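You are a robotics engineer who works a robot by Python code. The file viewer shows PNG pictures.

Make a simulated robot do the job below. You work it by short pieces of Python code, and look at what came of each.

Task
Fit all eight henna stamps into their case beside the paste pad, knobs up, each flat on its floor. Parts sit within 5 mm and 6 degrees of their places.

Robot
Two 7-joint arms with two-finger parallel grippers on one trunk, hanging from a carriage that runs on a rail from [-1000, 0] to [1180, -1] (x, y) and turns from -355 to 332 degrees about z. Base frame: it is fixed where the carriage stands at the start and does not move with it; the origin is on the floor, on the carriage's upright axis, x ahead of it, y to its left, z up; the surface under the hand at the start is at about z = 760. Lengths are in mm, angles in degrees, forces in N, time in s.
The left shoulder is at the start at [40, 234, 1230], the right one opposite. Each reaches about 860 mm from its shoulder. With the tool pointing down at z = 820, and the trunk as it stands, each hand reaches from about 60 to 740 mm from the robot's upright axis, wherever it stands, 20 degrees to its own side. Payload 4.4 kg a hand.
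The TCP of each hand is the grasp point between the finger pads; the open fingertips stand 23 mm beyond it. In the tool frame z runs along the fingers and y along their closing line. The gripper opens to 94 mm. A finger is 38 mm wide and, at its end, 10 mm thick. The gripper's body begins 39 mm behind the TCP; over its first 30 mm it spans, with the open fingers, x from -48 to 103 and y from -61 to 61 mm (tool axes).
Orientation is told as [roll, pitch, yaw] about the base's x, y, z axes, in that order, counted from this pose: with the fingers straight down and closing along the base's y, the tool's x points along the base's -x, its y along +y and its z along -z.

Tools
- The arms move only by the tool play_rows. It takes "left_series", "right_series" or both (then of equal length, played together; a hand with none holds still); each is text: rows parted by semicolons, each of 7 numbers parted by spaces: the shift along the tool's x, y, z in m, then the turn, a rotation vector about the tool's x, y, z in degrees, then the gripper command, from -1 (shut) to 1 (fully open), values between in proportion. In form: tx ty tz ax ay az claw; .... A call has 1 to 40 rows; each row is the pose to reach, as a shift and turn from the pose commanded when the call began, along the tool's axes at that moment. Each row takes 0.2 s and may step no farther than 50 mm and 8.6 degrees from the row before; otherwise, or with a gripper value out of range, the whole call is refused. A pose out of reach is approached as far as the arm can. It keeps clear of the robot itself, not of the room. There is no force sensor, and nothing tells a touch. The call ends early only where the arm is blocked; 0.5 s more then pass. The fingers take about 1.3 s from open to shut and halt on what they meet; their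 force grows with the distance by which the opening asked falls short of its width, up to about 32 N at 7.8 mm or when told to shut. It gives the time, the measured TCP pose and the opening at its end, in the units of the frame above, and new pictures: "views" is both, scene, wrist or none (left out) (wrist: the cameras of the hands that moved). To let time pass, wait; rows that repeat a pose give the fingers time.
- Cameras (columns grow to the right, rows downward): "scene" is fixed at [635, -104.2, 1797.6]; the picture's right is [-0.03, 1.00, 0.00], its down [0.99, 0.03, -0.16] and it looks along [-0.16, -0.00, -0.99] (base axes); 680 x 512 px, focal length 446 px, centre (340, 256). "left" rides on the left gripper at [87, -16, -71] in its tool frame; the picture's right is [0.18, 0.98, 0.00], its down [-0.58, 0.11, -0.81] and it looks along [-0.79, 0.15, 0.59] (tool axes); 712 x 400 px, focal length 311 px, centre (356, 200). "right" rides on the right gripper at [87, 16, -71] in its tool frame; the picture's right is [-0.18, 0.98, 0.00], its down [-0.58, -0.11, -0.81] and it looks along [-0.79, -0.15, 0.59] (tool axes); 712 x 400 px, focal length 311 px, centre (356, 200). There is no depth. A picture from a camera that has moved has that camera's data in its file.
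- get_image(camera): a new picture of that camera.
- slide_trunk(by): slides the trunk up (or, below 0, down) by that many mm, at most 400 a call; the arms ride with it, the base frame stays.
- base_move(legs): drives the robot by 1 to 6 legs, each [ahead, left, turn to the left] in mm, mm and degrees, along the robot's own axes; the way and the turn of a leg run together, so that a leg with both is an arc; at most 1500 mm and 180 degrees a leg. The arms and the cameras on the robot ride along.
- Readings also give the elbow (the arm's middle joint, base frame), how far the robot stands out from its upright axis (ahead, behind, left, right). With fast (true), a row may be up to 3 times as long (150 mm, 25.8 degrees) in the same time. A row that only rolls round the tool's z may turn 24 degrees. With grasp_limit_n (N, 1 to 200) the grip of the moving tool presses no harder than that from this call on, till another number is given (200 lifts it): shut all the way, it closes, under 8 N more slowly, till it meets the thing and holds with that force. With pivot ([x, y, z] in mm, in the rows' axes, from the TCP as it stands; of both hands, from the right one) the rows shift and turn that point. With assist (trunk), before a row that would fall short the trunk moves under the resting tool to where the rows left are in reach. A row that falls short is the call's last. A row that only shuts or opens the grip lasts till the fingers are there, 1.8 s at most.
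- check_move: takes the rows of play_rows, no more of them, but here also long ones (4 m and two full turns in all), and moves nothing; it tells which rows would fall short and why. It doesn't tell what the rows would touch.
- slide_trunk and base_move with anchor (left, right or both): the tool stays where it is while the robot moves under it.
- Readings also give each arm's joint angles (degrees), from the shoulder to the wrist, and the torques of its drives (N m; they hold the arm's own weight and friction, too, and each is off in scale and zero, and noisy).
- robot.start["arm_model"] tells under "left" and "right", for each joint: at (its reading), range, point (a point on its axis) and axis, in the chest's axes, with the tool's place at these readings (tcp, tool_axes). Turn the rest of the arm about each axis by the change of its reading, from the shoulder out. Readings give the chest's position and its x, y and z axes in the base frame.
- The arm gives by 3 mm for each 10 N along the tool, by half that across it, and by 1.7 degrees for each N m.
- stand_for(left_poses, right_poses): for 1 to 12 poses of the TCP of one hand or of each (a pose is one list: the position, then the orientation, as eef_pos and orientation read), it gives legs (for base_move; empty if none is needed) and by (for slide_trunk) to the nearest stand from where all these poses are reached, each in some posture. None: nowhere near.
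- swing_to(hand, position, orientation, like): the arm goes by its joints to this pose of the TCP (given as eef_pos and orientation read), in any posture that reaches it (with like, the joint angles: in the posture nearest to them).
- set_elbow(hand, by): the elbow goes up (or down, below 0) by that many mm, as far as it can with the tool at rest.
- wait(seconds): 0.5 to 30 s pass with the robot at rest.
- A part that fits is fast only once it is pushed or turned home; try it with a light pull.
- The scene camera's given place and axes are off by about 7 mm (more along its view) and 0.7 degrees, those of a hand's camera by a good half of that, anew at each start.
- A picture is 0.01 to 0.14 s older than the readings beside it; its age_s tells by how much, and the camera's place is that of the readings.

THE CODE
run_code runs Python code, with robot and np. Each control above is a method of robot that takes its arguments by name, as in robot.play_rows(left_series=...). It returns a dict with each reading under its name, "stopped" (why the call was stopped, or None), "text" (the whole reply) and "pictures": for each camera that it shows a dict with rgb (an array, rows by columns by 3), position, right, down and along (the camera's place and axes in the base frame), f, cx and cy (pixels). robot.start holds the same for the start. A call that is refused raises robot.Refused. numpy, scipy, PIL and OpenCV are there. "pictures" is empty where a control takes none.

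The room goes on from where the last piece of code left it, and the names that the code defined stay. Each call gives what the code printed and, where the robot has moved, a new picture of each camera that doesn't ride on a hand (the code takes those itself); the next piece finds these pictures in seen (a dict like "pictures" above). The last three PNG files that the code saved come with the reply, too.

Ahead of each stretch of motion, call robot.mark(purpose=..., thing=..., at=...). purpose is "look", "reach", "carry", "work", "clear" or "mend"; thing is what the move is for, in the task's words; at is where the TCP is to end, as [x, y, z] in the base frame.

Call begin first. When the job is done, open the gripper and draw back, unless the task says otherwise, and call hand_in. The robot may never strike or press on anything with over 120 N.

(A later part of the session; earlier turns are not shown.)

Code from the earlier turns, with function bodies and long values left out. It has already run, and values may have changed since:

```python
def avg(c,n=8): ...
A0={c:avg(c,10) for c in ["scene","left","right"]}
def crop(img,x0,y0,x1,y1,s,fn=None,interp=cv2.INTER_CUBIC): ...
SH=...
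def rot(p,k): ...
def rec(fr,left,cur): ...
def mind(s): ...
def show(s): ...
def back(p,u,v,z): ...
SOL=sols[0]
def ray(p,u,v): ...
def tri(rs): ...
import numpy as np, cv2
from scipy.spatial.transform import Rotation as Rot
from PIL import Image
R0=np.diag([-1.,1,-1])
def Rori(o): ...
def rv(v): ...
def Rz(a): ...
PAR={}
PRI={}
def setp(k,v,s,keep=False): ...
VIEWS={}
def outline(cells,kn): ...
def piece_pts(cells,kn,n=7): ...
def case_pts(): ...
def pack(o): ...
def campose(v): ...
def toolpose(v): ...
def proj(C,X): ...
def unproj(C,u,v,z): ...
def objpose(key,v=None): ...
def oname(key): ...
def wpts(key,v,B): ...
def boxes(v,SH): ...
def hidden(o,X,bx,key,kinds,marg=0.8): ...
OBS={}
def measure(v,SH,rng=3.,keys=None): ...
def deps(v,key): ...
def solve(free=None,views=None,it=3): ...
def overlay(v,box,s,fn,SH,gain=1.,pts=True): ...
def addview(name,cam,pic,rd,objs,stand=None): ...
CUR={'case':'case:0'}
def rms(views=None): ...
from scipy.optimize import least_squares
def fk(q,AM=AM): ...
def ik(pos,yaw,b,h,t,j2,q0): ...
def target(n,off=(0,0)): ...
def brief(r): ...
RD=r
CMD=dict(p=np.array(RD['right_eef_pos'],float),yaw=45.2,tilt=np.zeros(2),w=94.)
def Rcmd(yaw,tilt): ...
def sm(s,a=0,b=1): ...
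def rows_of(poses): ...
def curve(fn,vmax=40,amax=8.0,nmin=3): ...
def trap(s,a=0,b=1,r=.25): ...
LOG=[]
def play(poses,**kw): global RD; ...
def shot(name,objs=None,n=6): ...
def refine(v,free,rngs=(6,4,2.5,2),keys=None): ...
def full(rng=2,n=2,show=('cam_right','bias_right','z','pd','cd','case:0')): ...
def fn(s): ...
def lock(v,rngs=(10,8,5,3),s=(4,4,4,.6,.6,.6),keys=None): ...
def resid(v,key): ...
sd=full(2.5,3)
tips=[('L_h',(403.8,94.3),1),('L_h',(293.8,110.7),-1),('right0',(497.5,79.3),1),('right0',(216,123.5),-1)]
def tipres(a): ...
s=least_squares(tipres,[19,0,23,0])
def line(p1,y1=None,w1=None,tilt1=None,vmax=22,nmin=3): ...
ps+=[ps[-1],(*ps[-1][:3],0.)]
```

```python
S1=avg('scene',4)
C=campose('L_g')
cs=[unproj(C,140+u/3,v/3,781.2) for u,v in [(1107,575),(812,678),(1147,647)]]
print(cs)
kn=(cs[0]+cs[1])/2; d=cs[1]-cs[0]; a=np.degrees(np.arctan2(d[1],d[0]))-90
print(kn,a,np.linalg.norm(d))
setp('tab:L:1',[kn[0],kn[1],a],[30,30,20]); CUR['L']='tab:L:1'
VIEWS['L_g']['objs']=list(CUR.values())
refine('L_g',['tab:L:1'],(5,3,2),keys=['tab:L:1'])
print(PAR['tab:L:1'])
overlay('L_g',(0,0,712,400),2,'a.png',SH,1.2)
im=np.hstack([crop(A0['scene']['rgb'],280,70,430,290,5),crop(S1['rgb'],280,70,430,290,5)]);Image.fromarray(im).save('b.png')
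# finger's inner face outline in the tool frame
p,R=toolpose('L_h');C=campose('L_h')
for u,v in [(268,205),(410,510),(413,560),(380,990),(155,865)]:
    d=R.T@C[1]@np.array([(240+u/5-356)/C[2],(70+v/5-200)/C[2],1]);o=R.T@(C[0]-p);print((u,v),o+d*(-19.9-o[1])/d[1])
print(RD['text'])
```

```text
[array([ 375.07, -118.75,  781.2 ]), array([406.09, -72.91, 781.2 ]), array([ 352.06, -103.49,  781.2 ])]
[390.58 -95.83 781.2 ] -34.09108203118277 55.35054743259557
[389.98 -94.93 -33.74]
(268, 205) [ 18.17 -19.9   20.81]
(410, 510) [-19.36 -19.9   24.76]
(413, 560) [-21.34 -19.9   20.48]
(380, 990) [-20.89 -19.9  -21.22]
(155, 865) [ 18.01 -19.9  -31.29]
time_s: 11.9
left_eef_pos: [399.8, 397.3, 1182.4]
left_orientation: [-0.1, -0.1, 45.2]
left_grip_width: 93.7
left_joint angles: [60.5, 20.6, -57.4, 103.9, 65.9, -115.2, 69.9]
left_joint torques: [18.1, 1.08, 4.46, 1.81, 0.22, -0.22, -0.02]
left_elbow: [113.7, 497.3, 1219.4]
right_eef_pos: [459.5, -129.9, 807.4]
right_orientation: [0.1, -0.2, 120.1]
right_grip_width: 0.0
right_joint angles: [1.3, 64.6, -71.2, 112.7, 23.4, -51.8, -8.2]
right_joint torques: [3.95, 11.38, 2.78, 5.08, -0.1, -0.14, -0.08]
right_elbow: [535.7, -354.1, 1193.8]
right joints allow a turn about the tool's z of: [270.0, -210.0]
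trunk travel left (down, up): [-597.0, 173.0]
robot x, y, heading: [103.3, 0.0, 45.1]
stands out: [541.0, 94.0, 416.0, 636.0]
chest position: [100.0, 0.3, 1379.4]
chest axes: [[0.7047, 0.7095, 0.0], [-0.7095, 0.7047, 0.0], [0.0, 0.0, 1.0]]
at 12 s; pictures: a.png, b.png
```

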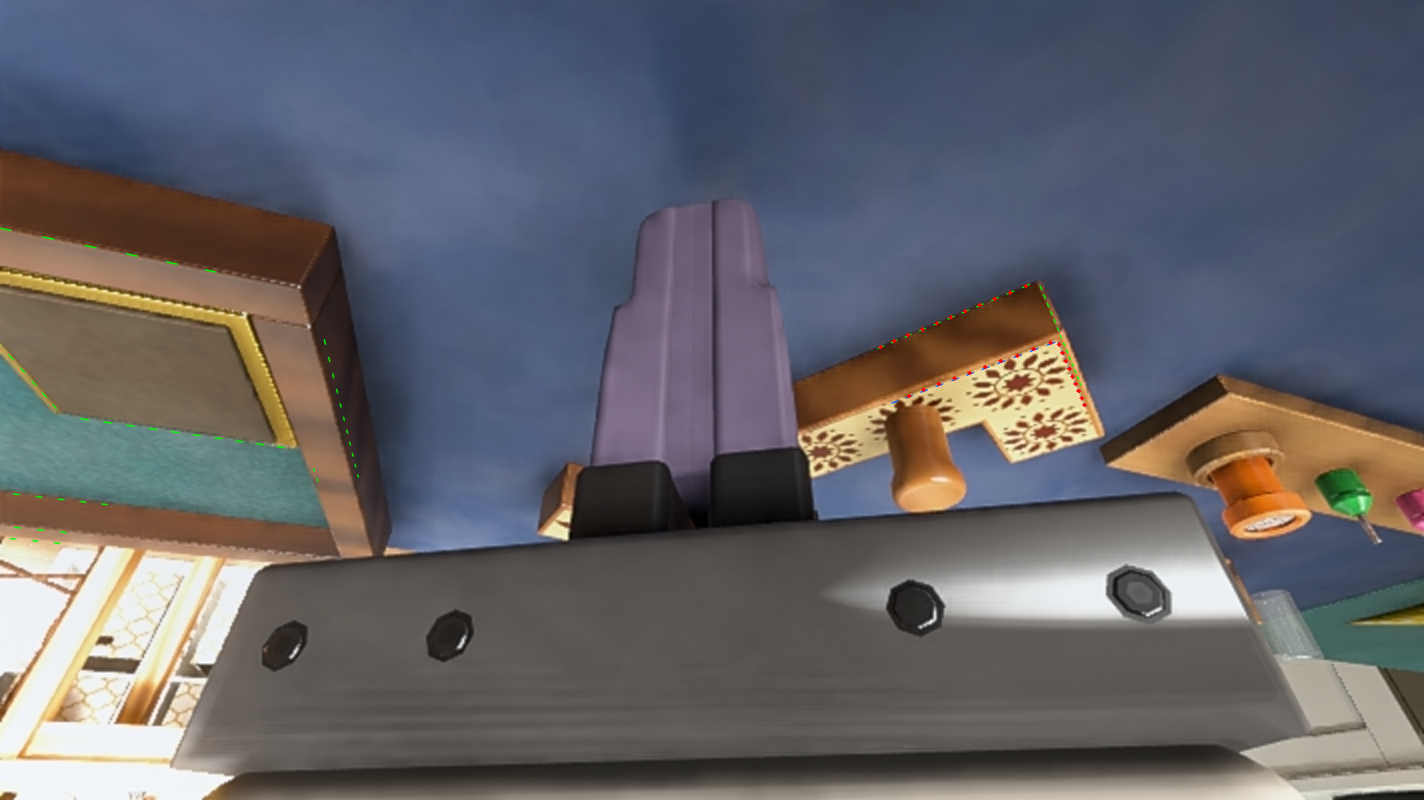

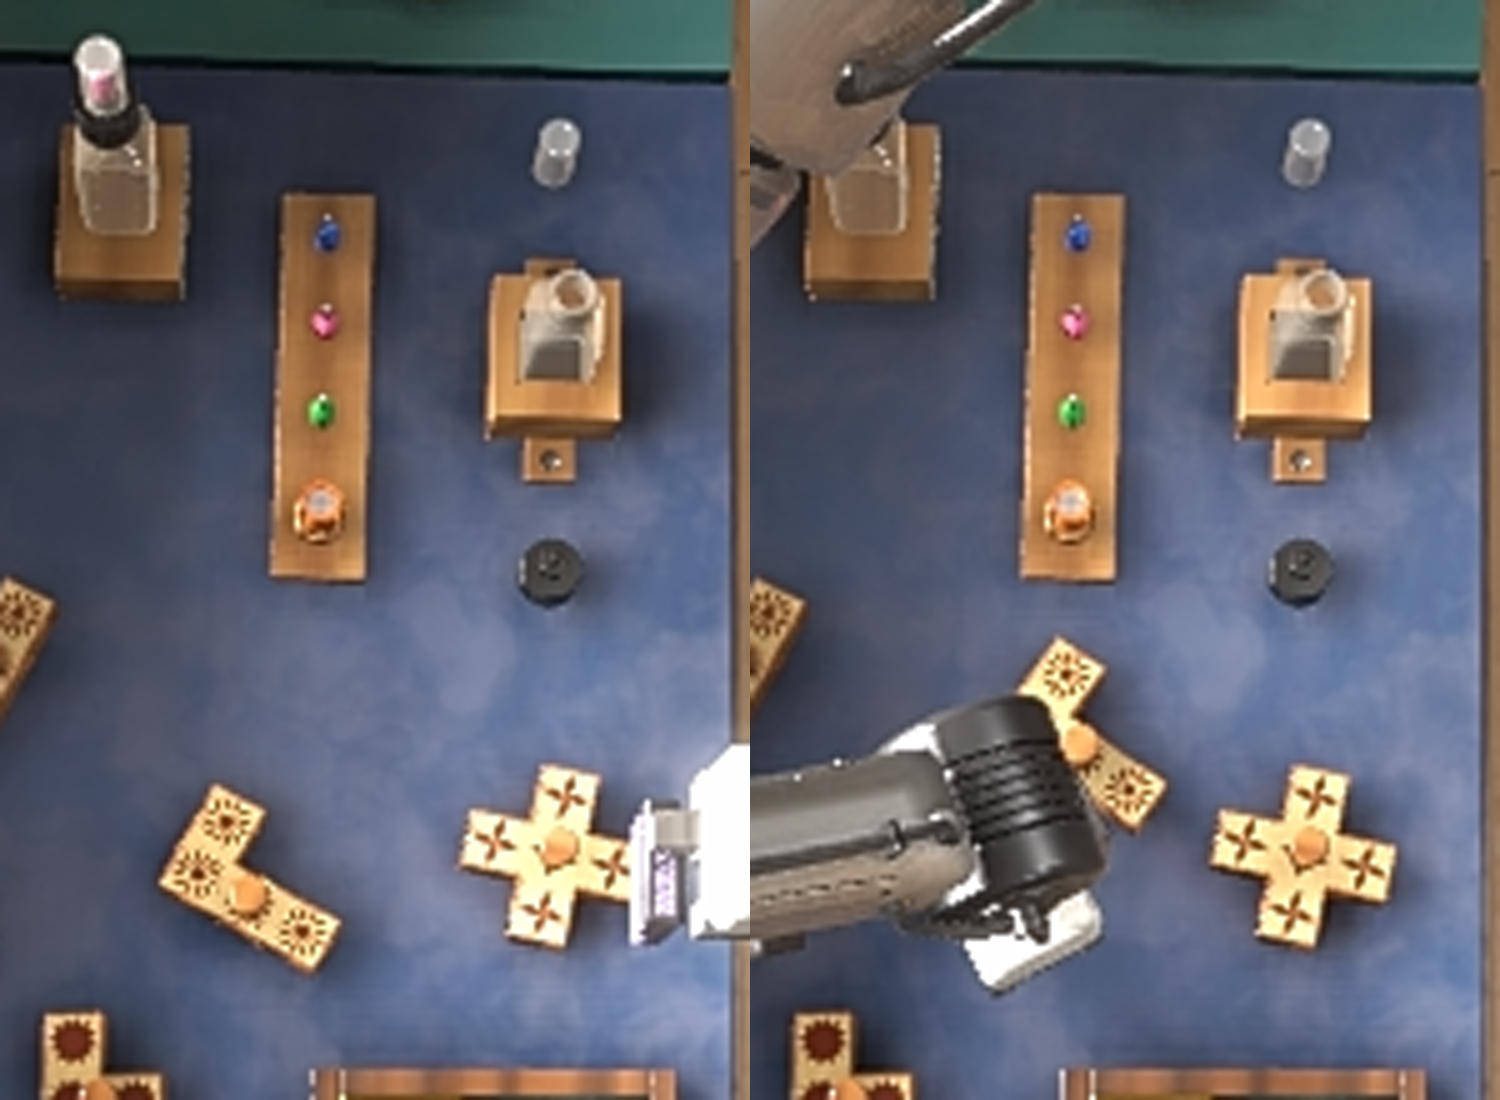

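```python
src=open('fit.py').read()
i=src.index('def boxes');j=src.index('def hidden')
bsrc=src[i:j].replace("        out.append(('hand','h',p,R,np.array([-48,-70,-100]),np.array([30,70,-36])))\n","")
bsrc=bsrc.replace("[-21,w-1.5,-45]),np.array([21,w+14,25])","[-20.5,w-1.5,-45]),np.array([19.5,w+12,22])").replace("[-21,-w-14,-45]),np.array([21,-w+1.5,25])","[-20.5,-w-13,-45]),np.array([19.5,-w+.5,22])")
bsrc=bsrc.replace("[-23,w,-45]),np.array([23,w+22,2])","[-21,w,-45]),np.array([20,w+16,0])").replace("[-23,-w-22,-45]),np.array([23,-w,2])","[-21,-w-17,-45]),np.array([20,-w,0])")
exec(bsrc)
MK=np.zeros((400,712),np.uint8); cv2.fillPoly(MK,[np.array([[120,279],[600,241],[662,366],[712,400],[80,400]])],1); MK=MK>0
for v in VIEWS:
    if VIEWS[v]['cam']=='right': VIEWS[v]['mask']=MK
VIEWS['left0']['mask']=MK[:,::-1]
def shot(name,objs=None,n=6):
    pic=avg('right',n); addview(name,'right',pic,RD,objs or CUR.values()); VIEWS[name]['mask']=MK; return pic
lock('L_g',(4,3),(1,1,1,.2,.2,.2)); sd=full(2.5,2); print(PAR[CUR['L']],sd[CUR['L']]); rms(['L_h','L_g'])
def arc(p1,y1,zc,w1=None,wr=(0,.5),tilt1=None,up=.3,dn=.3,a0=.12,a1=.88,vmax=36,nmin=6):
    p0=CMD['p'].copy();y0=CMD['yaw'];w0=CMD['w'];t0=CMD['tilt'].copy();p1=np.array(p1,float)
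    w1=w0 if w1 is None else w1; t1=t0 if tilt1 is None else np.array(tilt1,float)
    def fn(s):
        a=trap(s,a0,a1,.3);z=p0[2]+(zc-p0[2])*sm(s,0,up)+(p1[2]-zc)*sm(s,1-dn,1)
        return np.r_[p0[:2]+(p1-p0)[:2]*a,z],y0+(y1-y0)*a,t0+(t1-t0)*a,w0+(w1-w0)*sm(s,*wr)
    return curve(fn,vmax,nmin=nmin)
tg=[*PAR[CUR['L']][:2],811]
robot.mark(purpose='mend',thing='L-shaped henna stamp',at=[float(x) for x in tg])
play(arc(tg,120,852,36,(0,.4),up=.35,dn=.4,a0=.12,a1=.68,nmin=12))
shot('L_p')
overlay('L_p',(200,0,520,230),4,'a.png',SH,1.2)
```

```text
lock L_g [-0.72  0.9  -0.59  0.21  0.03  0.27]
cam_right [-2.13  0.89  4.44 -0.04  0.8  -0.03  0.  ] +- [0.75 1.66 1.27 0.14 0.24 0.18 0.01]
bias_right [0.79 0.25] +- [0.28 0.28]
z [762.96 783.03] +- [2.15 2.09]
pd [27.81  0.45  1.89 17.85 22.56  8.64] +- [0.2  0.38 0.12 0.58 0.57 0.29]
cd [99.15 71.03 11.87 11.83 56.37 56.96 -0.01] +- [0.53 0.36 0.26 0.21 0.54 0.72 0.5 ]
case:0 [644.65 -11.51   1.53] +- [1.42 1.5  0.3 ]
[388.56 -94.16 -33.73] [1.31 1.18 0.45]
L_h  case:72/0.18 L:73/0.43 X:56/0.57
L_g  L:67/0.18 case:55/0.22
None t 14.8 pos [388.6, -94.6, 810.2] ori [0.0, -0.1, 120.1] w 36.4 elbow [516.3, -338.4, 1149.6] q [0.3, 56.9, -73.9, 117.3, 15.5, -62.3, -1.2] chest [102.0, 0.3, 1380.2] base [103.3, 0.0, 45.1]
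   rows 12 meas-cmd [ 0.04 -0.44 -0.8 ] 0.1
at 15 s; pictures: scene, a.png
```

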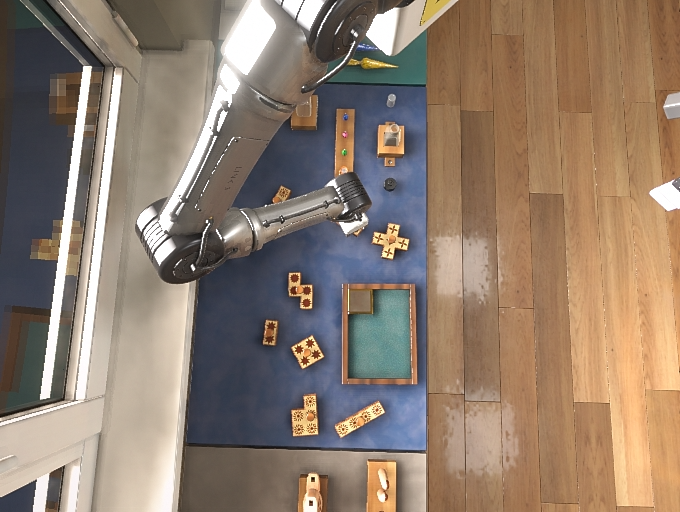

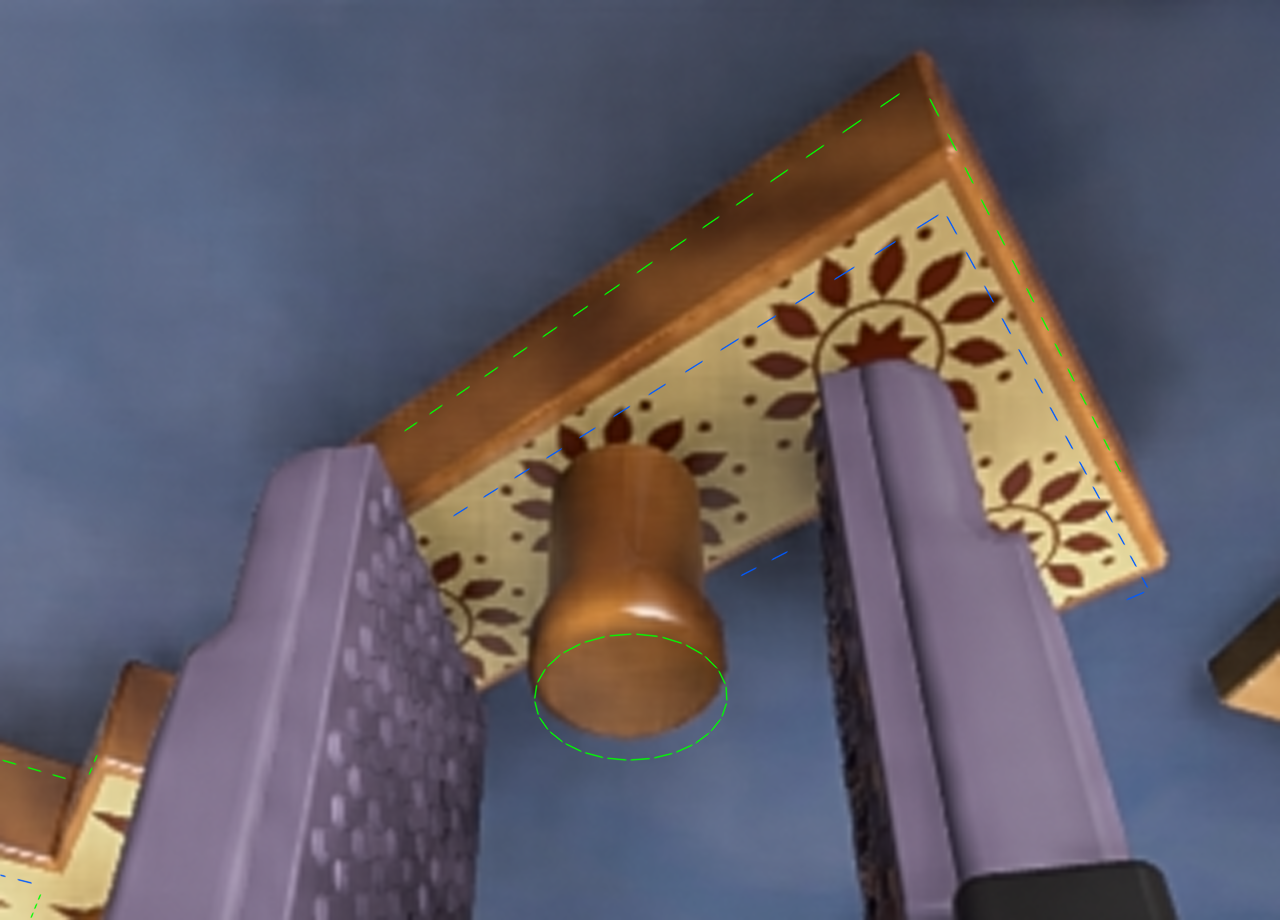

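```python
a=PAR[CUR['L']]; a[:2]+=3.8*np.array([.5,-.866])
refine('L_p',[CUR['L']],(6,4,3),keys=[CUR['L']]); print(PAR[CUR['L']])
measure('L_p',SH,6); solve(it=4)
sd=full(4,1,()); sd=full(2.5,2); print(PAR[CUR['L']],sd[CUR['L']]); rms()
for v in ('right0','L_h','L_g','L_p'): print(v,PAR['view_'+v])
s=least_squares(tipres,[19,0,23,0]);print('tip x,dy,z,y0',s.x,s.fun)
overlay('L_p',(200,0,520,230),4,'a.png',SH,1.2)
overlay('L_g',(250,100,600,270),4,'b.png',SH,1.2)
```

```text
[390.   -96.4  -33.85]
cam_right [-2.12  1.48  4.73  0.03  0.96 -0.23 -0.  ] +- [0.72 1.64 1.26 0.13 0.21 0.16 0.01]
bias_right [0.71 0.27] +- [0.26 0.27]
z [763.26 783.67] +- [2.05 2.03]
pd [27.79  0.49  1.99 17.71 22.42  8.68] +- [0.18 0.33 0.11 0.52 0.45 0.25]
cd [98.68 70.74 11.84 11.85 56.18 56.68 -0.01] +- [0.47 0.32 0.25 0.2  0.52 0.7  0.48]
case:0 [643.21 -11.73   1.76] +- [1.29 1.3  0.27]
[388.93 -95.04 -33.54] [0.92 0.87 0.32]
scene0  case:105/0.10 I3:51/0.16 L:67/0.22 X:72/0.20 S:69/0.16 I2:38/0.15 O:56/0.16 P:70/0.18 I4:66/0.24
left0  case:119/0.20 S:19/0.41 I2:68/0.60 O:58/0.43 I4:75/0.29
right0  case:85/0.16 S:10/0.42 I2:54/0.94 O:72/0.22 P:82/0.34
L_h  case:72/0.19 L:73/0.44 X:56/0.45
L_g  L:67/0.26 case:57/0.25
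L_p  L:64/0.16 case:10/0.26 X:34/0.35
right0 [-0.01 -0.08 -0.01  0.    0.    0.01]
L_h [ 0.66 -0.61 -0.47 -0.08 -0.03 -0.07]
L_g [-0.34 -0.17 -0.2   0.05 -0.    0.08]
L_p [-0.37  0.85  0.67  0.02  0.05  0.03]
tip x,dy,z,y0 [17.71  1.37 20.09 -0.61] [-0.75 -0.03 -0.89 -0.12  0.85  1.09  0.77 -1.07]
at 15 s; pictures: a.png, b.png
```

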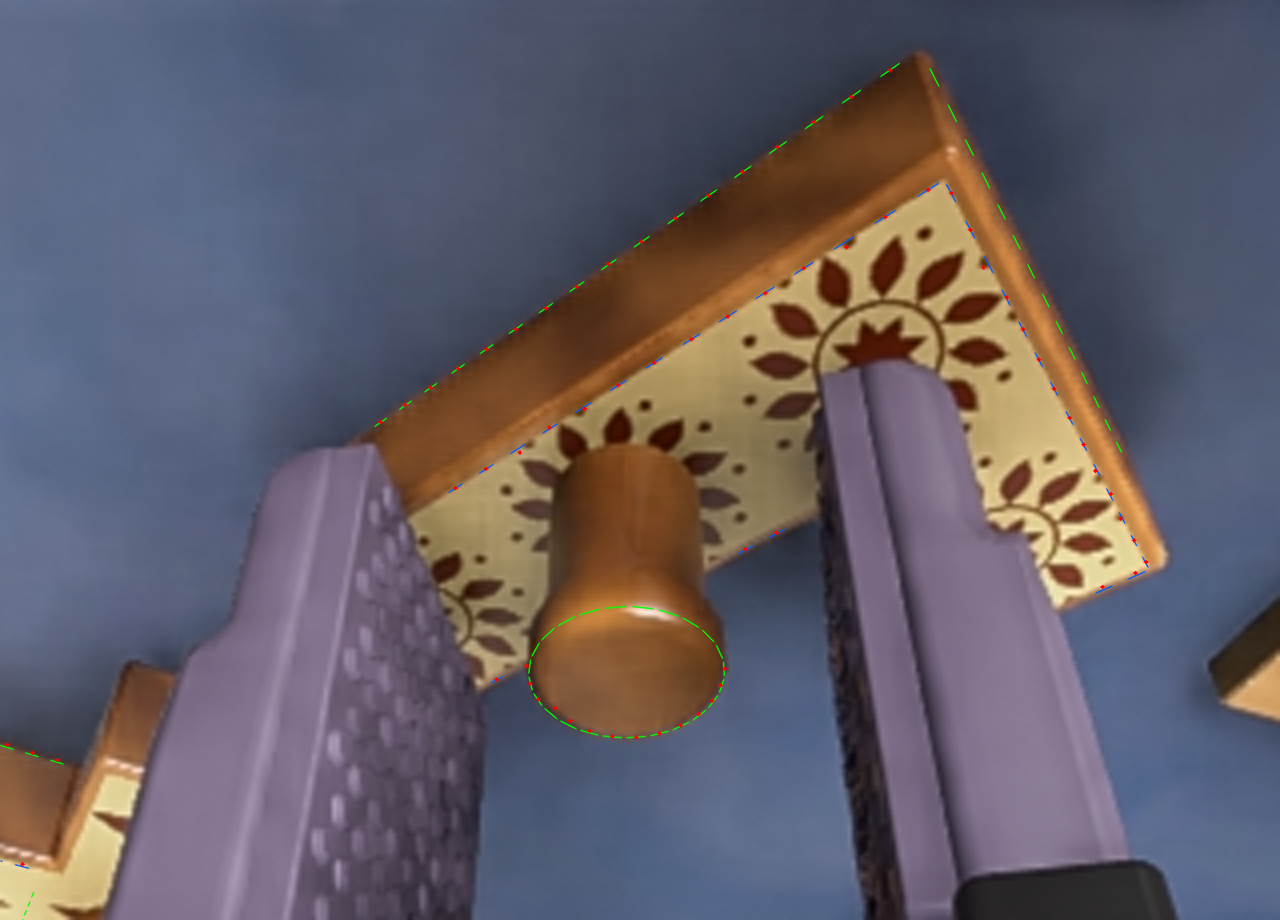

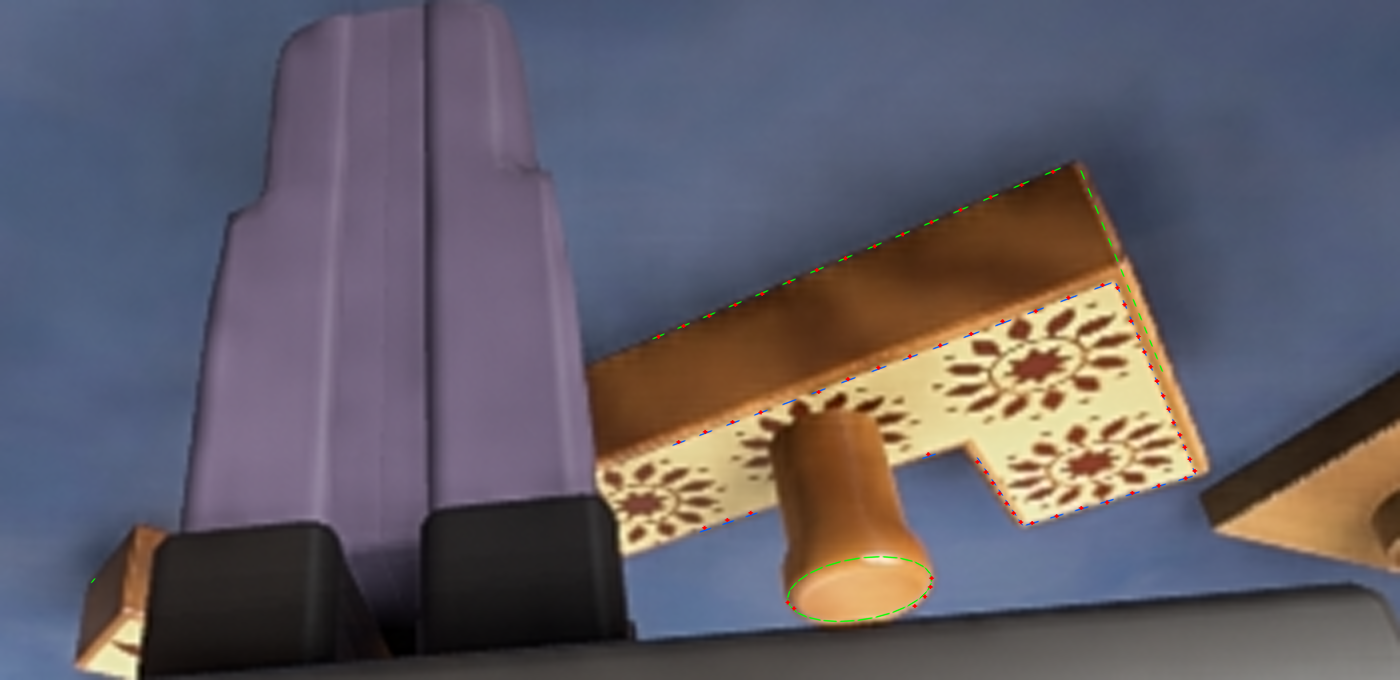

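```python
for v in VIEWS:
    if 'tcp' in VIEWS[v]: setp('view_'+v,[0]*6,[.8,.8,.8,.12,.12,.12],keep=True)
_addview=addview
def addview(name,cam,pic,rd,objs,stand=None):
    _addview(name,cam,pic,rd,objs,stand)
    if cam!='scene': setp('view_'+name,[0]*6,[.8,.8,.8,.12,.12,.12])
def here(w=None): return (CMD['p'].copy(),CMD['yaw'],CMD['tilt'].copy(),CMD['w'] if w is None else w)
play([here(0.)],grasp_limit_n=6)
pic=avg('right',4)
crop(pic['rgb']*1.2,200,0,520,230,4,'a.png');
```

```text
None t 16.9 pos [388.6, -94.5, 810.2] ori [0.0, -0.2, 120.1] w 16.9 elbow [516.3, -338.4, 1149.6] q [0.3, 56.9, -73.9, 117.3, 15.5, -62.3, -1.2] chest [102.0, 0.4, 1380.2] base [103.3, 0.0, 45.1]
   rows 1 meas-cmd [ 0.04 -0.34 -0.8 ] 0.1
at 17 s; pictures: scene, a.png
```

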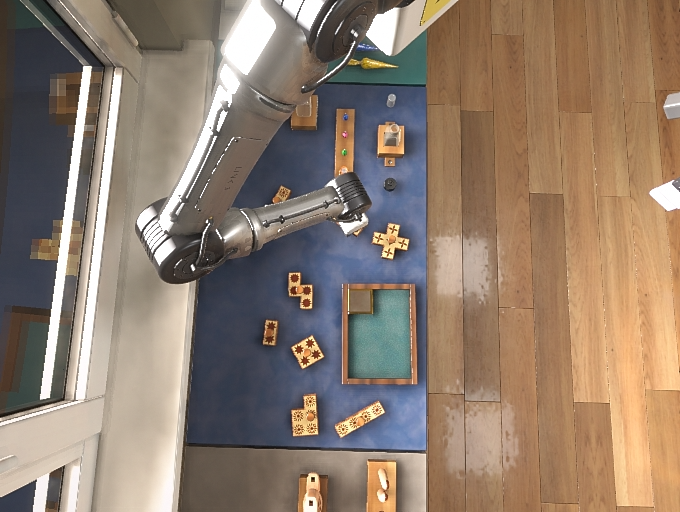

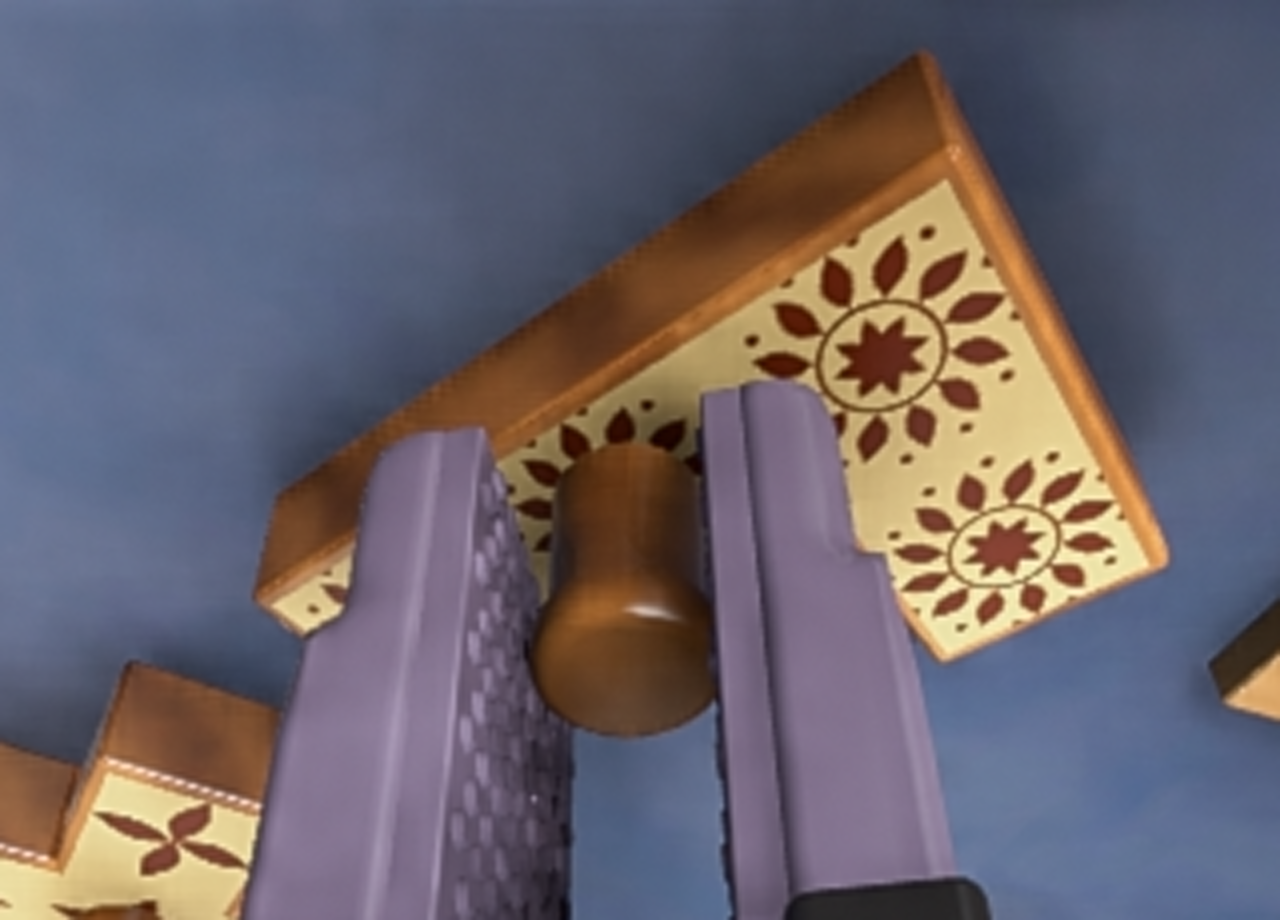

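```python
from scipy.optimize import minimize
ORDER=['L','I3','S','O','X','P','I4','I2']
own={}
for n,v in SOL.items():
    for c in v[0]: own[c]=n
CONT=[]   # (a,b,point in cells, normal a->b)
for (r_,c_),n in own.items():
    for d in [(1,0),(-1,0),(0,1),(0,-1)]:
        q=(r_+d[0],c_+d[1]);m=own.get(q)
        if m is None: m='pad' if (0<=q[0]<2 and 0<=q[1]<2) else 'wall'
        if m==n or (m in SH and m<n): continue
        for s in (-.47,.47): CONT.append((n,m,np.array([r_+d[0]/2-d[1]*s,c_+d[1]/2+d[0]*s]),np.array(d,float)))
def gaps(dev):
    pit,g=PAR['pd'][:2];hx,hy,_,_,px,py,_=PAR['cd'];out=[]
    def disp(n,p):
        e=dev[n];r=(p-np.array(SOL[n][2]))*pit; return e[:2]+np.radians(e[2])*np.array([-r[1],r[0]])
    for a,b,p,d in CONT:
        if a not in dev or (b in SH and b not in dev): continue
        pa=(p-[3,2])*pit@d-g+disp(a,p)@d
        if b=='wall': pb=hx if d[0] else hy
        elif b=='pad': pb=(hx-px) if d[0] else (hy-py)
        else: pb=(p-[3,2])*pit@d+g+disp(b,p)@d
        out.append((a,b,tuple(d.astype(int).tolist()),pb-pa))
    return out
def devof(n,p,yaw):
    c=PAR[CUR['case']];t=target(n); return np.r_[Rz(c[2])[:2,:2].T@(np.array(p[:2])-t[:2]),(yaw-t[2]+180)%360-180]
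def placed(): return {n:devof(n,PAR[CUR[n]],PAR[CUR[n]][2]) for n in SH if CUR.get(n,'').startswith('in:')}
def gapsum(dev,n=None):
    D={}
    for a,b,d,g in gaps(dev):
        if n in (None,a,b): D.setdefault((a,b,d),[]).append(g)
    return '; '.join('%s-%s%s %.1f..%.1f'%(a,b,{(1,0):'+x',(-1,0):'-x',(0,1):'+y',(0,-1):'-y'}[d],min(g),max(g)) for (a,b,d),g in D.items())
def plan(n,verbose=True):
    fx=placed();fr=[m for m in SH if m not in fx]
    def dv(x): return {**fx,**{m:x[3*i:3*i+3] for i,m in enumerate(fr)}}
    x0=np.zeros(3*len(fr));g0=np.array([g[3] for g in gaps(dv(x0))]);J=np.array([np.array([g[3] for g in gaps(dv(e))])-g0 for e in np.eye(len(x0))]).T
    reg=np.tile([0.001,0.001,.3],len(fr))
    s=minimize(lambda x:(np.exp(-(g0+J@x-1.3)/.5).sum()+(reg*x*x).sum(),-J.T@np.exp(-(g0+J@x-1.3)/.5)/.5+2*reg*x),x0,jac=True,method='BFGS')
    d=dv(s.x)
    if verbose: print('plan',n,d[n],gapsum(d,n))
    t=target(n,d[n][:2]);t[2]+=d[n][2];return t
def ztop_in(): return PAR['z'][1]-PAR['cd'][3]+PAR['pd'][3]
def relpose(key,v):
    p,R=objpose(key,v);pt,Rt=toolpose(v);Rt=Rt@R0;Q=Rt.T@R
    yaw=np.degrees(np.arctan2(Q[1,0]-Q[0,1],Q[0,0]+Q[1,1]));tl=np.degrees(Rot.from_matrix(Q@Rz(-yaw)).as_rotvec())
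    return np.r_[Rt.T@(p-pt),yaw,tl[:2]]
def hand_for(h,t,ztop,near):
    yaw=t[2]-h[3];yaw=(yaw-near+180)%360-180+near
    return np.r_[t[:2],ztop]-Rz(yaw)@h[:3],yaw
H=relpose(CUR['L'],'L_p');print('held',H)
t=plan('L');p1,y1=hand_for(H,t,PAR['z'][1]+8+PAR['pd'][3],-30);print(t,p1,y1)
robot.mark(purpose='carry',thing='L-shaped henna stamp',at=[float(p1[0]),float(p1[1]),float(ztop_in()-H[2])])
play(arc(p1,y1,875,up=.22,dn=.22,a0=.06,a1=.94))
def held(n,name,H):
    k='held:%s:%s'%(n,name); setp(k,H,[3,3,3,5,5,5]); CUR[n]=k; return k
k=held('L','a',H);shot('L_c')
overlay('L_c',(0,0,712,400),2,'a.png',SH,1.2)
```

```text
held [  -1.53    0.03  -29.9  -153.68   -0.03    0.14]
plan L [-0.57  0.59 -0.  ] L-wall-x 1.3..1.3; L-pad-y 1.2..1.2; L-S+x 1.3..1.4; L-wall+y 1.2..1.2; L-S-y 1.1..1.1; I3-L-x 1.2..1.4
[ 558.44   14.06 -178.24] [559.82  13.4  839.28] -24.565854055059532
None t 23.5 pos [560.6, 14.4, 837.5] ori [0.0, 0.0, -24.6] w 16.9 elbow [479.5, -285.7, 1090.5] q [-1.3, 41.8, -32.0, 102.8, 34.3, -78.6, 102.9] chest [102.3, 0.5, 1381.6] base [103.3, 0.0, 45.1]
   rows 30 meas-cmd [ 0.78  1.   -1.78] -0.03
at 24 s; pictures: scene, a.png
```

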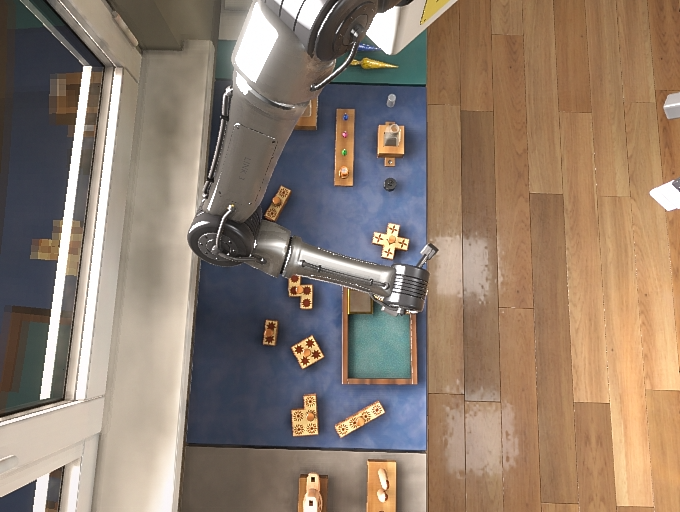

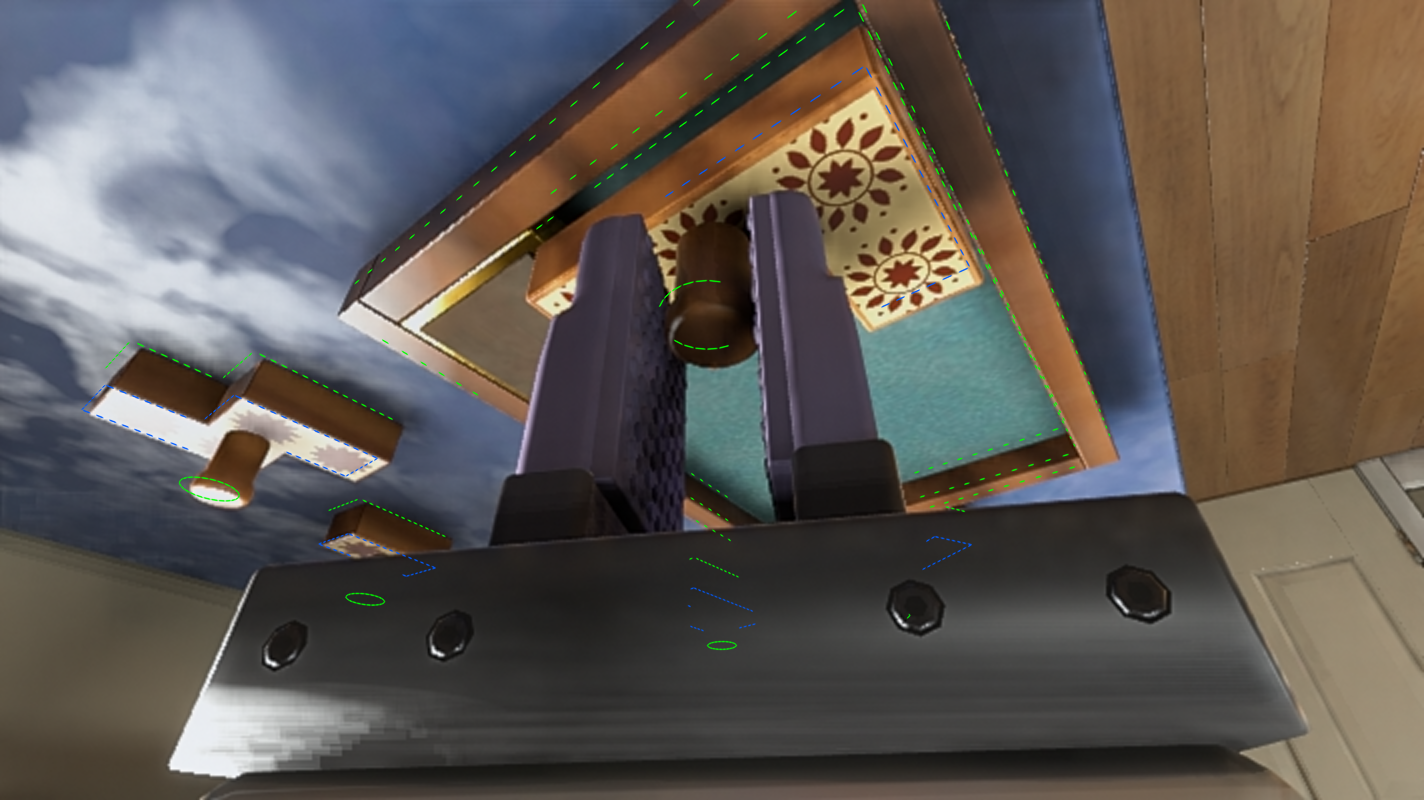

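```python
for v,V in VIEWS.items():
    if V['cam']=='right': print(v,V['Rt'].T@(V['p']-V['tcp']),(V['Rt'].T@V['R']).round(4).ravel()*100)
r=robot.get_image(camera='right');print({k:v for k,v in r.items() if k!='pictures'},{k:v for k,v in r['pictures']['right'].items() if k!='rgb'})
r=robot.check_move(right_series='0 0 0 0 0 0 -1');print({k:v for k,v in r.items() if k!='pictures'})
print(relpose(k,'L_c'))
```

```text
right0 [ 86.2  15.2 -70.6] [-18.48 -58.14 -79.24  98.28 -10.92 -14.91   0.02 -80.63  59.16]
L_h [ 86.62  16.07 -70.95] [-18.39 -57.98 -79.38  98.29 -10.79 -14.89   0.07 -80.76  58.97]
L_g [ 86.55  15.3  -70.78] [-18.43 -58.23 -79.18  98.29 -10.87 -14.89   0.06 -80.57  59.23]
L_p [ 87.76  16.5  -68.75] [-18.56 -58.06 -79.28  98.26 -10.86 -15.05   0.12 -80.69  59.07]
L_c [ 85.19  17.2  -71.8 ] [-18.55 -58.16 -79.21  98.27 -10.81 -15.07   0.2  -80.63  59.15]
{'stopped': None, 'text': 'taken', 'taken': ''} {'position': array([490.3,  65.5, 909.3]), 'right': array([ 0.58,  0.82, -0.  ]), 'down': array([ 0.48, -0.34,  0.81]), 'along': array([ 0.66, -0.47, -0.59]), 'f': 311.2, 'cx': 356.0, 'cy': 200.0, 'age_s': 0.04}
{'stopped': None, 'text': 'every row is in reach', 'every row is in reach': ''}
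[  -1.53    0.03  -29.9  -153.68   -0.03    0.14]
at 24 s; pictures: scene
```

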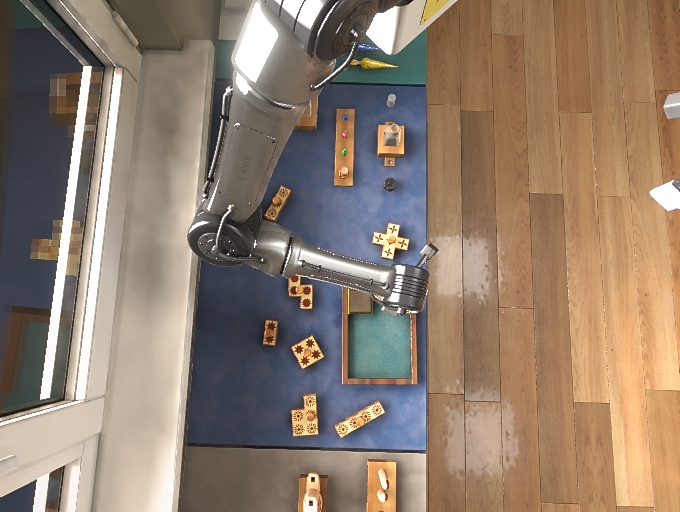

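```python
TC=np.array([86.7,16.,-70.7]); RC=Rot.from_matrix([V['Rt'].T@V['R'] for V in VIEWS.values() if V['cam']=='right']).mean().as_matrix()
def rigid(v):
    V=VIEWS[v]
    if 'raw' not in V: V['raw']=(V['p'].copy(),V['R'].copy(),V['tcp'].copy(),V['Rt'].copy())
    p,R,tcp,Rt=V['raw']
    Rm=Rot.from_matrix([Rt,R@RC.T]).mean().as_matrix(); t=(tcp+p-Rm@TC)/2
    V.update(tcp=t,Rt=Rm,p=t+Rm@TC,R=Rm@RC); setp('view_'+v,[0]*6,[.55,.55,.55,.09,.09,.09],keep=True)
for v in VIEWS:
    if VIEWS[v]['cam']=='right':
        old=VIEWS[v]['p'].copy(); rigid(v); PAR['view_'+v][:3]+=old-VIEWS[v]['p']
def shot(name,objs=None,n=6):
    pic=avg('right',n); addview(name,'right',pic,RD,objs or CUR.values()); VIEWS[name]['mask']=MK; rigid(name); VIEWS[name]['cmd']=dict(CMD); return pic
for v,i in (('L_h',0),('L_g',1),('L_p',2),('L_c',4)): VIEWS[v]['cmd']=LOG[i][0]
solve(views=[v for v in VIEWS if v!='L_c'])
H=relpose('tab:L:1','L_p');print(H); setp(k,H,[3,3,3,5,5,5])
refine('L_c',[k],(4,3,2),keys=[k]);print(PAR[k])
stat=[x for x in VIEWS['L_c']['objs'] if x!=k]
lock('L_c',(9,7,5,3),keys=stat)
solve(); sd=full(3,1,()); sd=full(2,2); rms(); print(PAR[k],sd[k])
def track():
    for v,V in VIEWS.items():
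        if 'cmd' in V:
            p,R=toolpose(v); print(v,'fit-read',PAR['view_'+v],'fit-cmd',p-V['cmd']['p'],np.degrees(Rot.from_matrix(R@Rcmd(V['cmd']['yaw'],V['cmd']['tilt']).T).as_rotvec()))
track()
overlay('L_c',(160,0,580,270),3.5,'a.png',SH,1.3)
```

```text
[  -0.4    -0.59  -28.4  -153.77   -0.04    0.14]
[  -0.39   -0.38  -28.58 -153.79   -0.16    0.65]
lock L_c [-1.05  0.49 -0.68 -0.25  0.02  0.01]
cam_right [-2.34  1.17  4.5  -0.03  0.76 -0.11 -0.  ] +- [0.53 1.37 1.04 0.11 0.14 0.11 0.01]
bias_right [0.79 0.25] +- [0.24 0.26]
z [763.45 784.1 ] +- [1.7  1.67]
pd [27.87  0.42  1.97 17.54 22.72  8.58] +- [0.14 0.31 0.11 0.44 0.39 0.24]
cd [98.66 70.69 11.87 11.76 56.28 56.85 -0.25] +- [0.33 0.19 0.14 0.18 0.48 0.66 0.46]
case:0 [644.26 -12.51   1.57] +- [0.61 0.6  0.18]
scene0  case:105/0.14 I3:51/0.17 L:67/0.19 X:72/0.22 S:69/0.15 I2:38/0.18 O:56/0.17 P:70/0.21 I4:66/0.24
left0  case:113/0.21 S:19/0.49 I2:68/0.59 O:60/0.50 I4:73/0.31
right0  case:87/0.16 S:10/0.63 I2:55/0.81 O:72/0.19 P:83/0.33
L_h  case:72/0.19 L:72/0.45 X:55/0.36
L_g  L:67/0.29 case:56/0.28
L_p  L:60/0.26 case:10/0.21 X:36/0.52
L_c  L:36/0.17 case:101/0.19 S:92/0.31 I2:33/0.50
[  -0.39   -0.65  -28.88 -153.89   -0.17    0.59] [0.76 0.49 1.75 0.36 0.81 0.9 ]
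L_h fit-read [ 0.53 -0.48 -0.07 -0.04 -0.03 -0.03] fit-cmd [-0.67 -0.71 -0.4 ] [0.09 0.04 0.1 ]
L_g fit-read [-0.28 -0.07 -0.04  0.05 -0.    0.06] fit-cmd [ 0.18 -0.26 -1.63] [0.13 0.18 0.17]
L_p fit-read [-0.31  0.62  0.23 -0.01  0.05  0.01] fit-cmd [-0.2  -0.38 -1.53] [0.1  0.1  0.08]
L_c fit-read [-0.11 -0.05 -0.28 -0.03  0.03  0.01] fit-cmd [ 1.59  1.16 -1.52] [-0.05  0.06 -0.04]
at 24 s; pictures: a.png
```

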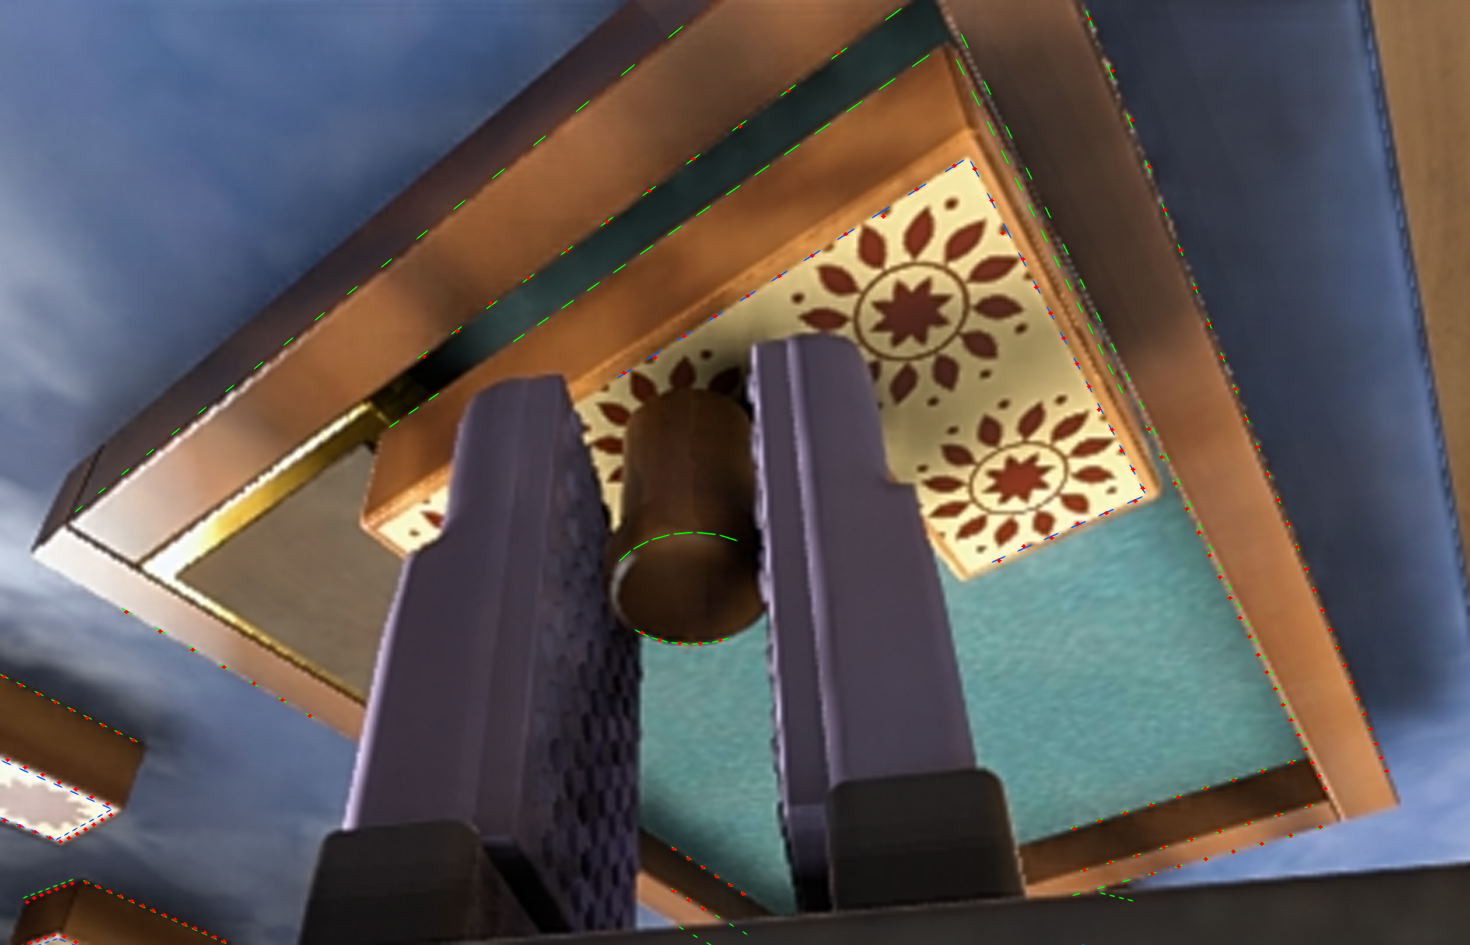

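```python
def heldnow(n,v):
    p,R=objpose(CUR[n],v);yaw=np.degrees(np.arctan2(R[1,0]-R[0,1],R[0,0]+R[1,1]));tl=np.degrees(Rot.from_matrix(R@Rz(-yaw)).as_rotvec())[:2]
    pb=p-R[:,2]*PAR['pd'][3]
    return p,pb,yaw,tl
def report(n,v):
    p,pb,yaw,tl=heldnow(n,v);t=plan(n)
    d=devof(n,pb,yaw)
    print('now',n,'bottom',pb,'above floor %.1f, rim %.1f'%(pb[2]-ztop_in()+PAR['pd'][3],pb[2]-PAR['z'][1]),'tilt',tl,'dev',d,'\n   ',gapsum({**placed(),n:d},n))
    corr=np.r_[t[:2]-pb[:2],(t[2]-yaw+180)%360-180];print('    corr',corr);return corr,pb[2]-(ztop_in()-PAR['pd'][3])
H=relpose('tab:L:1','L_p'); setp(k,H,[.7,.7,.3,1,.7,.7],keep=True); solve(it=2)
corr,hgt=report('L','L_c')
play(line(CMD['p']+[corr[0],corr[1],-5],CMD['yaw']+corr[2]))
shot('L_d'); lock('L_d',(4,3,2),(1,1,1,.15,.15,.15)); sd=full(2,1); print(PAR[k]); track()
corr,hgt=report('L','L_d')
overlay('L_d',(160,0,580,270),3.5,'a.png',SH,1.3)
```

```text
plan L [-0.45  0.58 -0.06] L-wall-x 1.1..1.2; L-pad-y 0.9..0.9; L-S+x 1.1..1.2; L-wall+y 0.9..1.0; L-S-y 0.9..0.9; I3-L-x 1.1..1.2
now L bottom [560.57  14.04 791.73] above floor 19.0, rim 7.2 tilt [-0.06  0.5 ] dev [ 0.65  1.03 -0.07] 
    L-wall-x 2.2..2.3; L-pad-y 1.4..1.4; L-wall+y 0.4..0.5
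    corr [-1.08 -0.48  0.01]
None t 24.5 pos [558.2, 14.0, 834.1] ori [-0.1, 0.0, -24.6] w 16.9 elbow [476.6, -285.5, 1087.4] q [-1.4, 41.4, -32.2, 102.1, 34.0, -78.0, 102.6] chest [102.3, 0.5, 1381.6] base [103.3, 0.0, 45.1]
   rows 3 meas-cmd [-0.53  1.08 -0.18] -0.04
lock L_d [ 1.03 -0.24 -0.72 -0.01  0.05  0.06]
cam_right [-2.46  1.61  4.34 -0.02  0.83 -0.16 -0.  ] +- [0.46 0.57 0.55 0.1  0.13 0.1  0.01]
bias_right [0.85 0.26] +- [0.23 0.25]
z [764.16 784.76] +- [0.78 0.7 ]
pd [27.91  0.43  2.02 17.45 22.83  8.53] +- [0.13 0.29 0.11 0.39 0.34 0.23]
cd [98.63 70.66 11.85 11.71 56.25 56.87 -0.24] +- [0.3  0.17 0.11 0.16 0.47 0.66 0.45]
case:0 [643.91 -12.36   1.64] +- [0.52 0.5  0.16]
[  -0.26   -0.68  -28.49 -153.83   -0.17    0.46]
L_h fit-read [ 0.47 -0.5   0.05 -0.03 -0.03 -0.03] fit-cmd [-0.73 -0.72 -0.28] [0.1  0.05 0.1 ]
L_g fit-read [-0.3   0.    0.06  0.06 -0.01  0.06] fit-cmd [ 0.16 -0.18 -1.54] [0.14 0.17 0.17]
L_p fit-read [-0.32  0.57  0.34 -0.    0.05  0.01] fit-cmd [-0.21 -0.44 -1.42] [0.1  0.09 0.08]
L_c fit-read [-0.51  0.03 -0.14 -0.02  0.02 -0.01] fit-cmd [ 1.18  1.24 -1.37] [-0.04  0.05 -0.07]
L_d fit-read [ 0.53 -0.14 -0.52  0.01  0.03  0.04] fit-cmd [ 1.14  1.32 -1.35] [-0.04  0.07 -0.04]
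plan L [-0.32  0.51 -0.08] L-wall-x 1.0..1.1; L-pad-y 0.8..0.8; L-S+x 1.1..1.1; L-wall+y 0.8..0.9; L-S-y 0.9..0.9; I3-L-x 1.0..1.1
now L bottom [559.14  13.71 786.98] above floor 13.9, rim 2.2 tilt [-0.01  0.56] dev [-0.27  0.57 -0.06] 
    L-wall-x 1.1..1.2; L-pad-y 0.8..0.9; L-wall+y 0.8..0.8
    corr [-0.05 -0.06 -0.02]
at 25 s; pictures: scene, a.png
```

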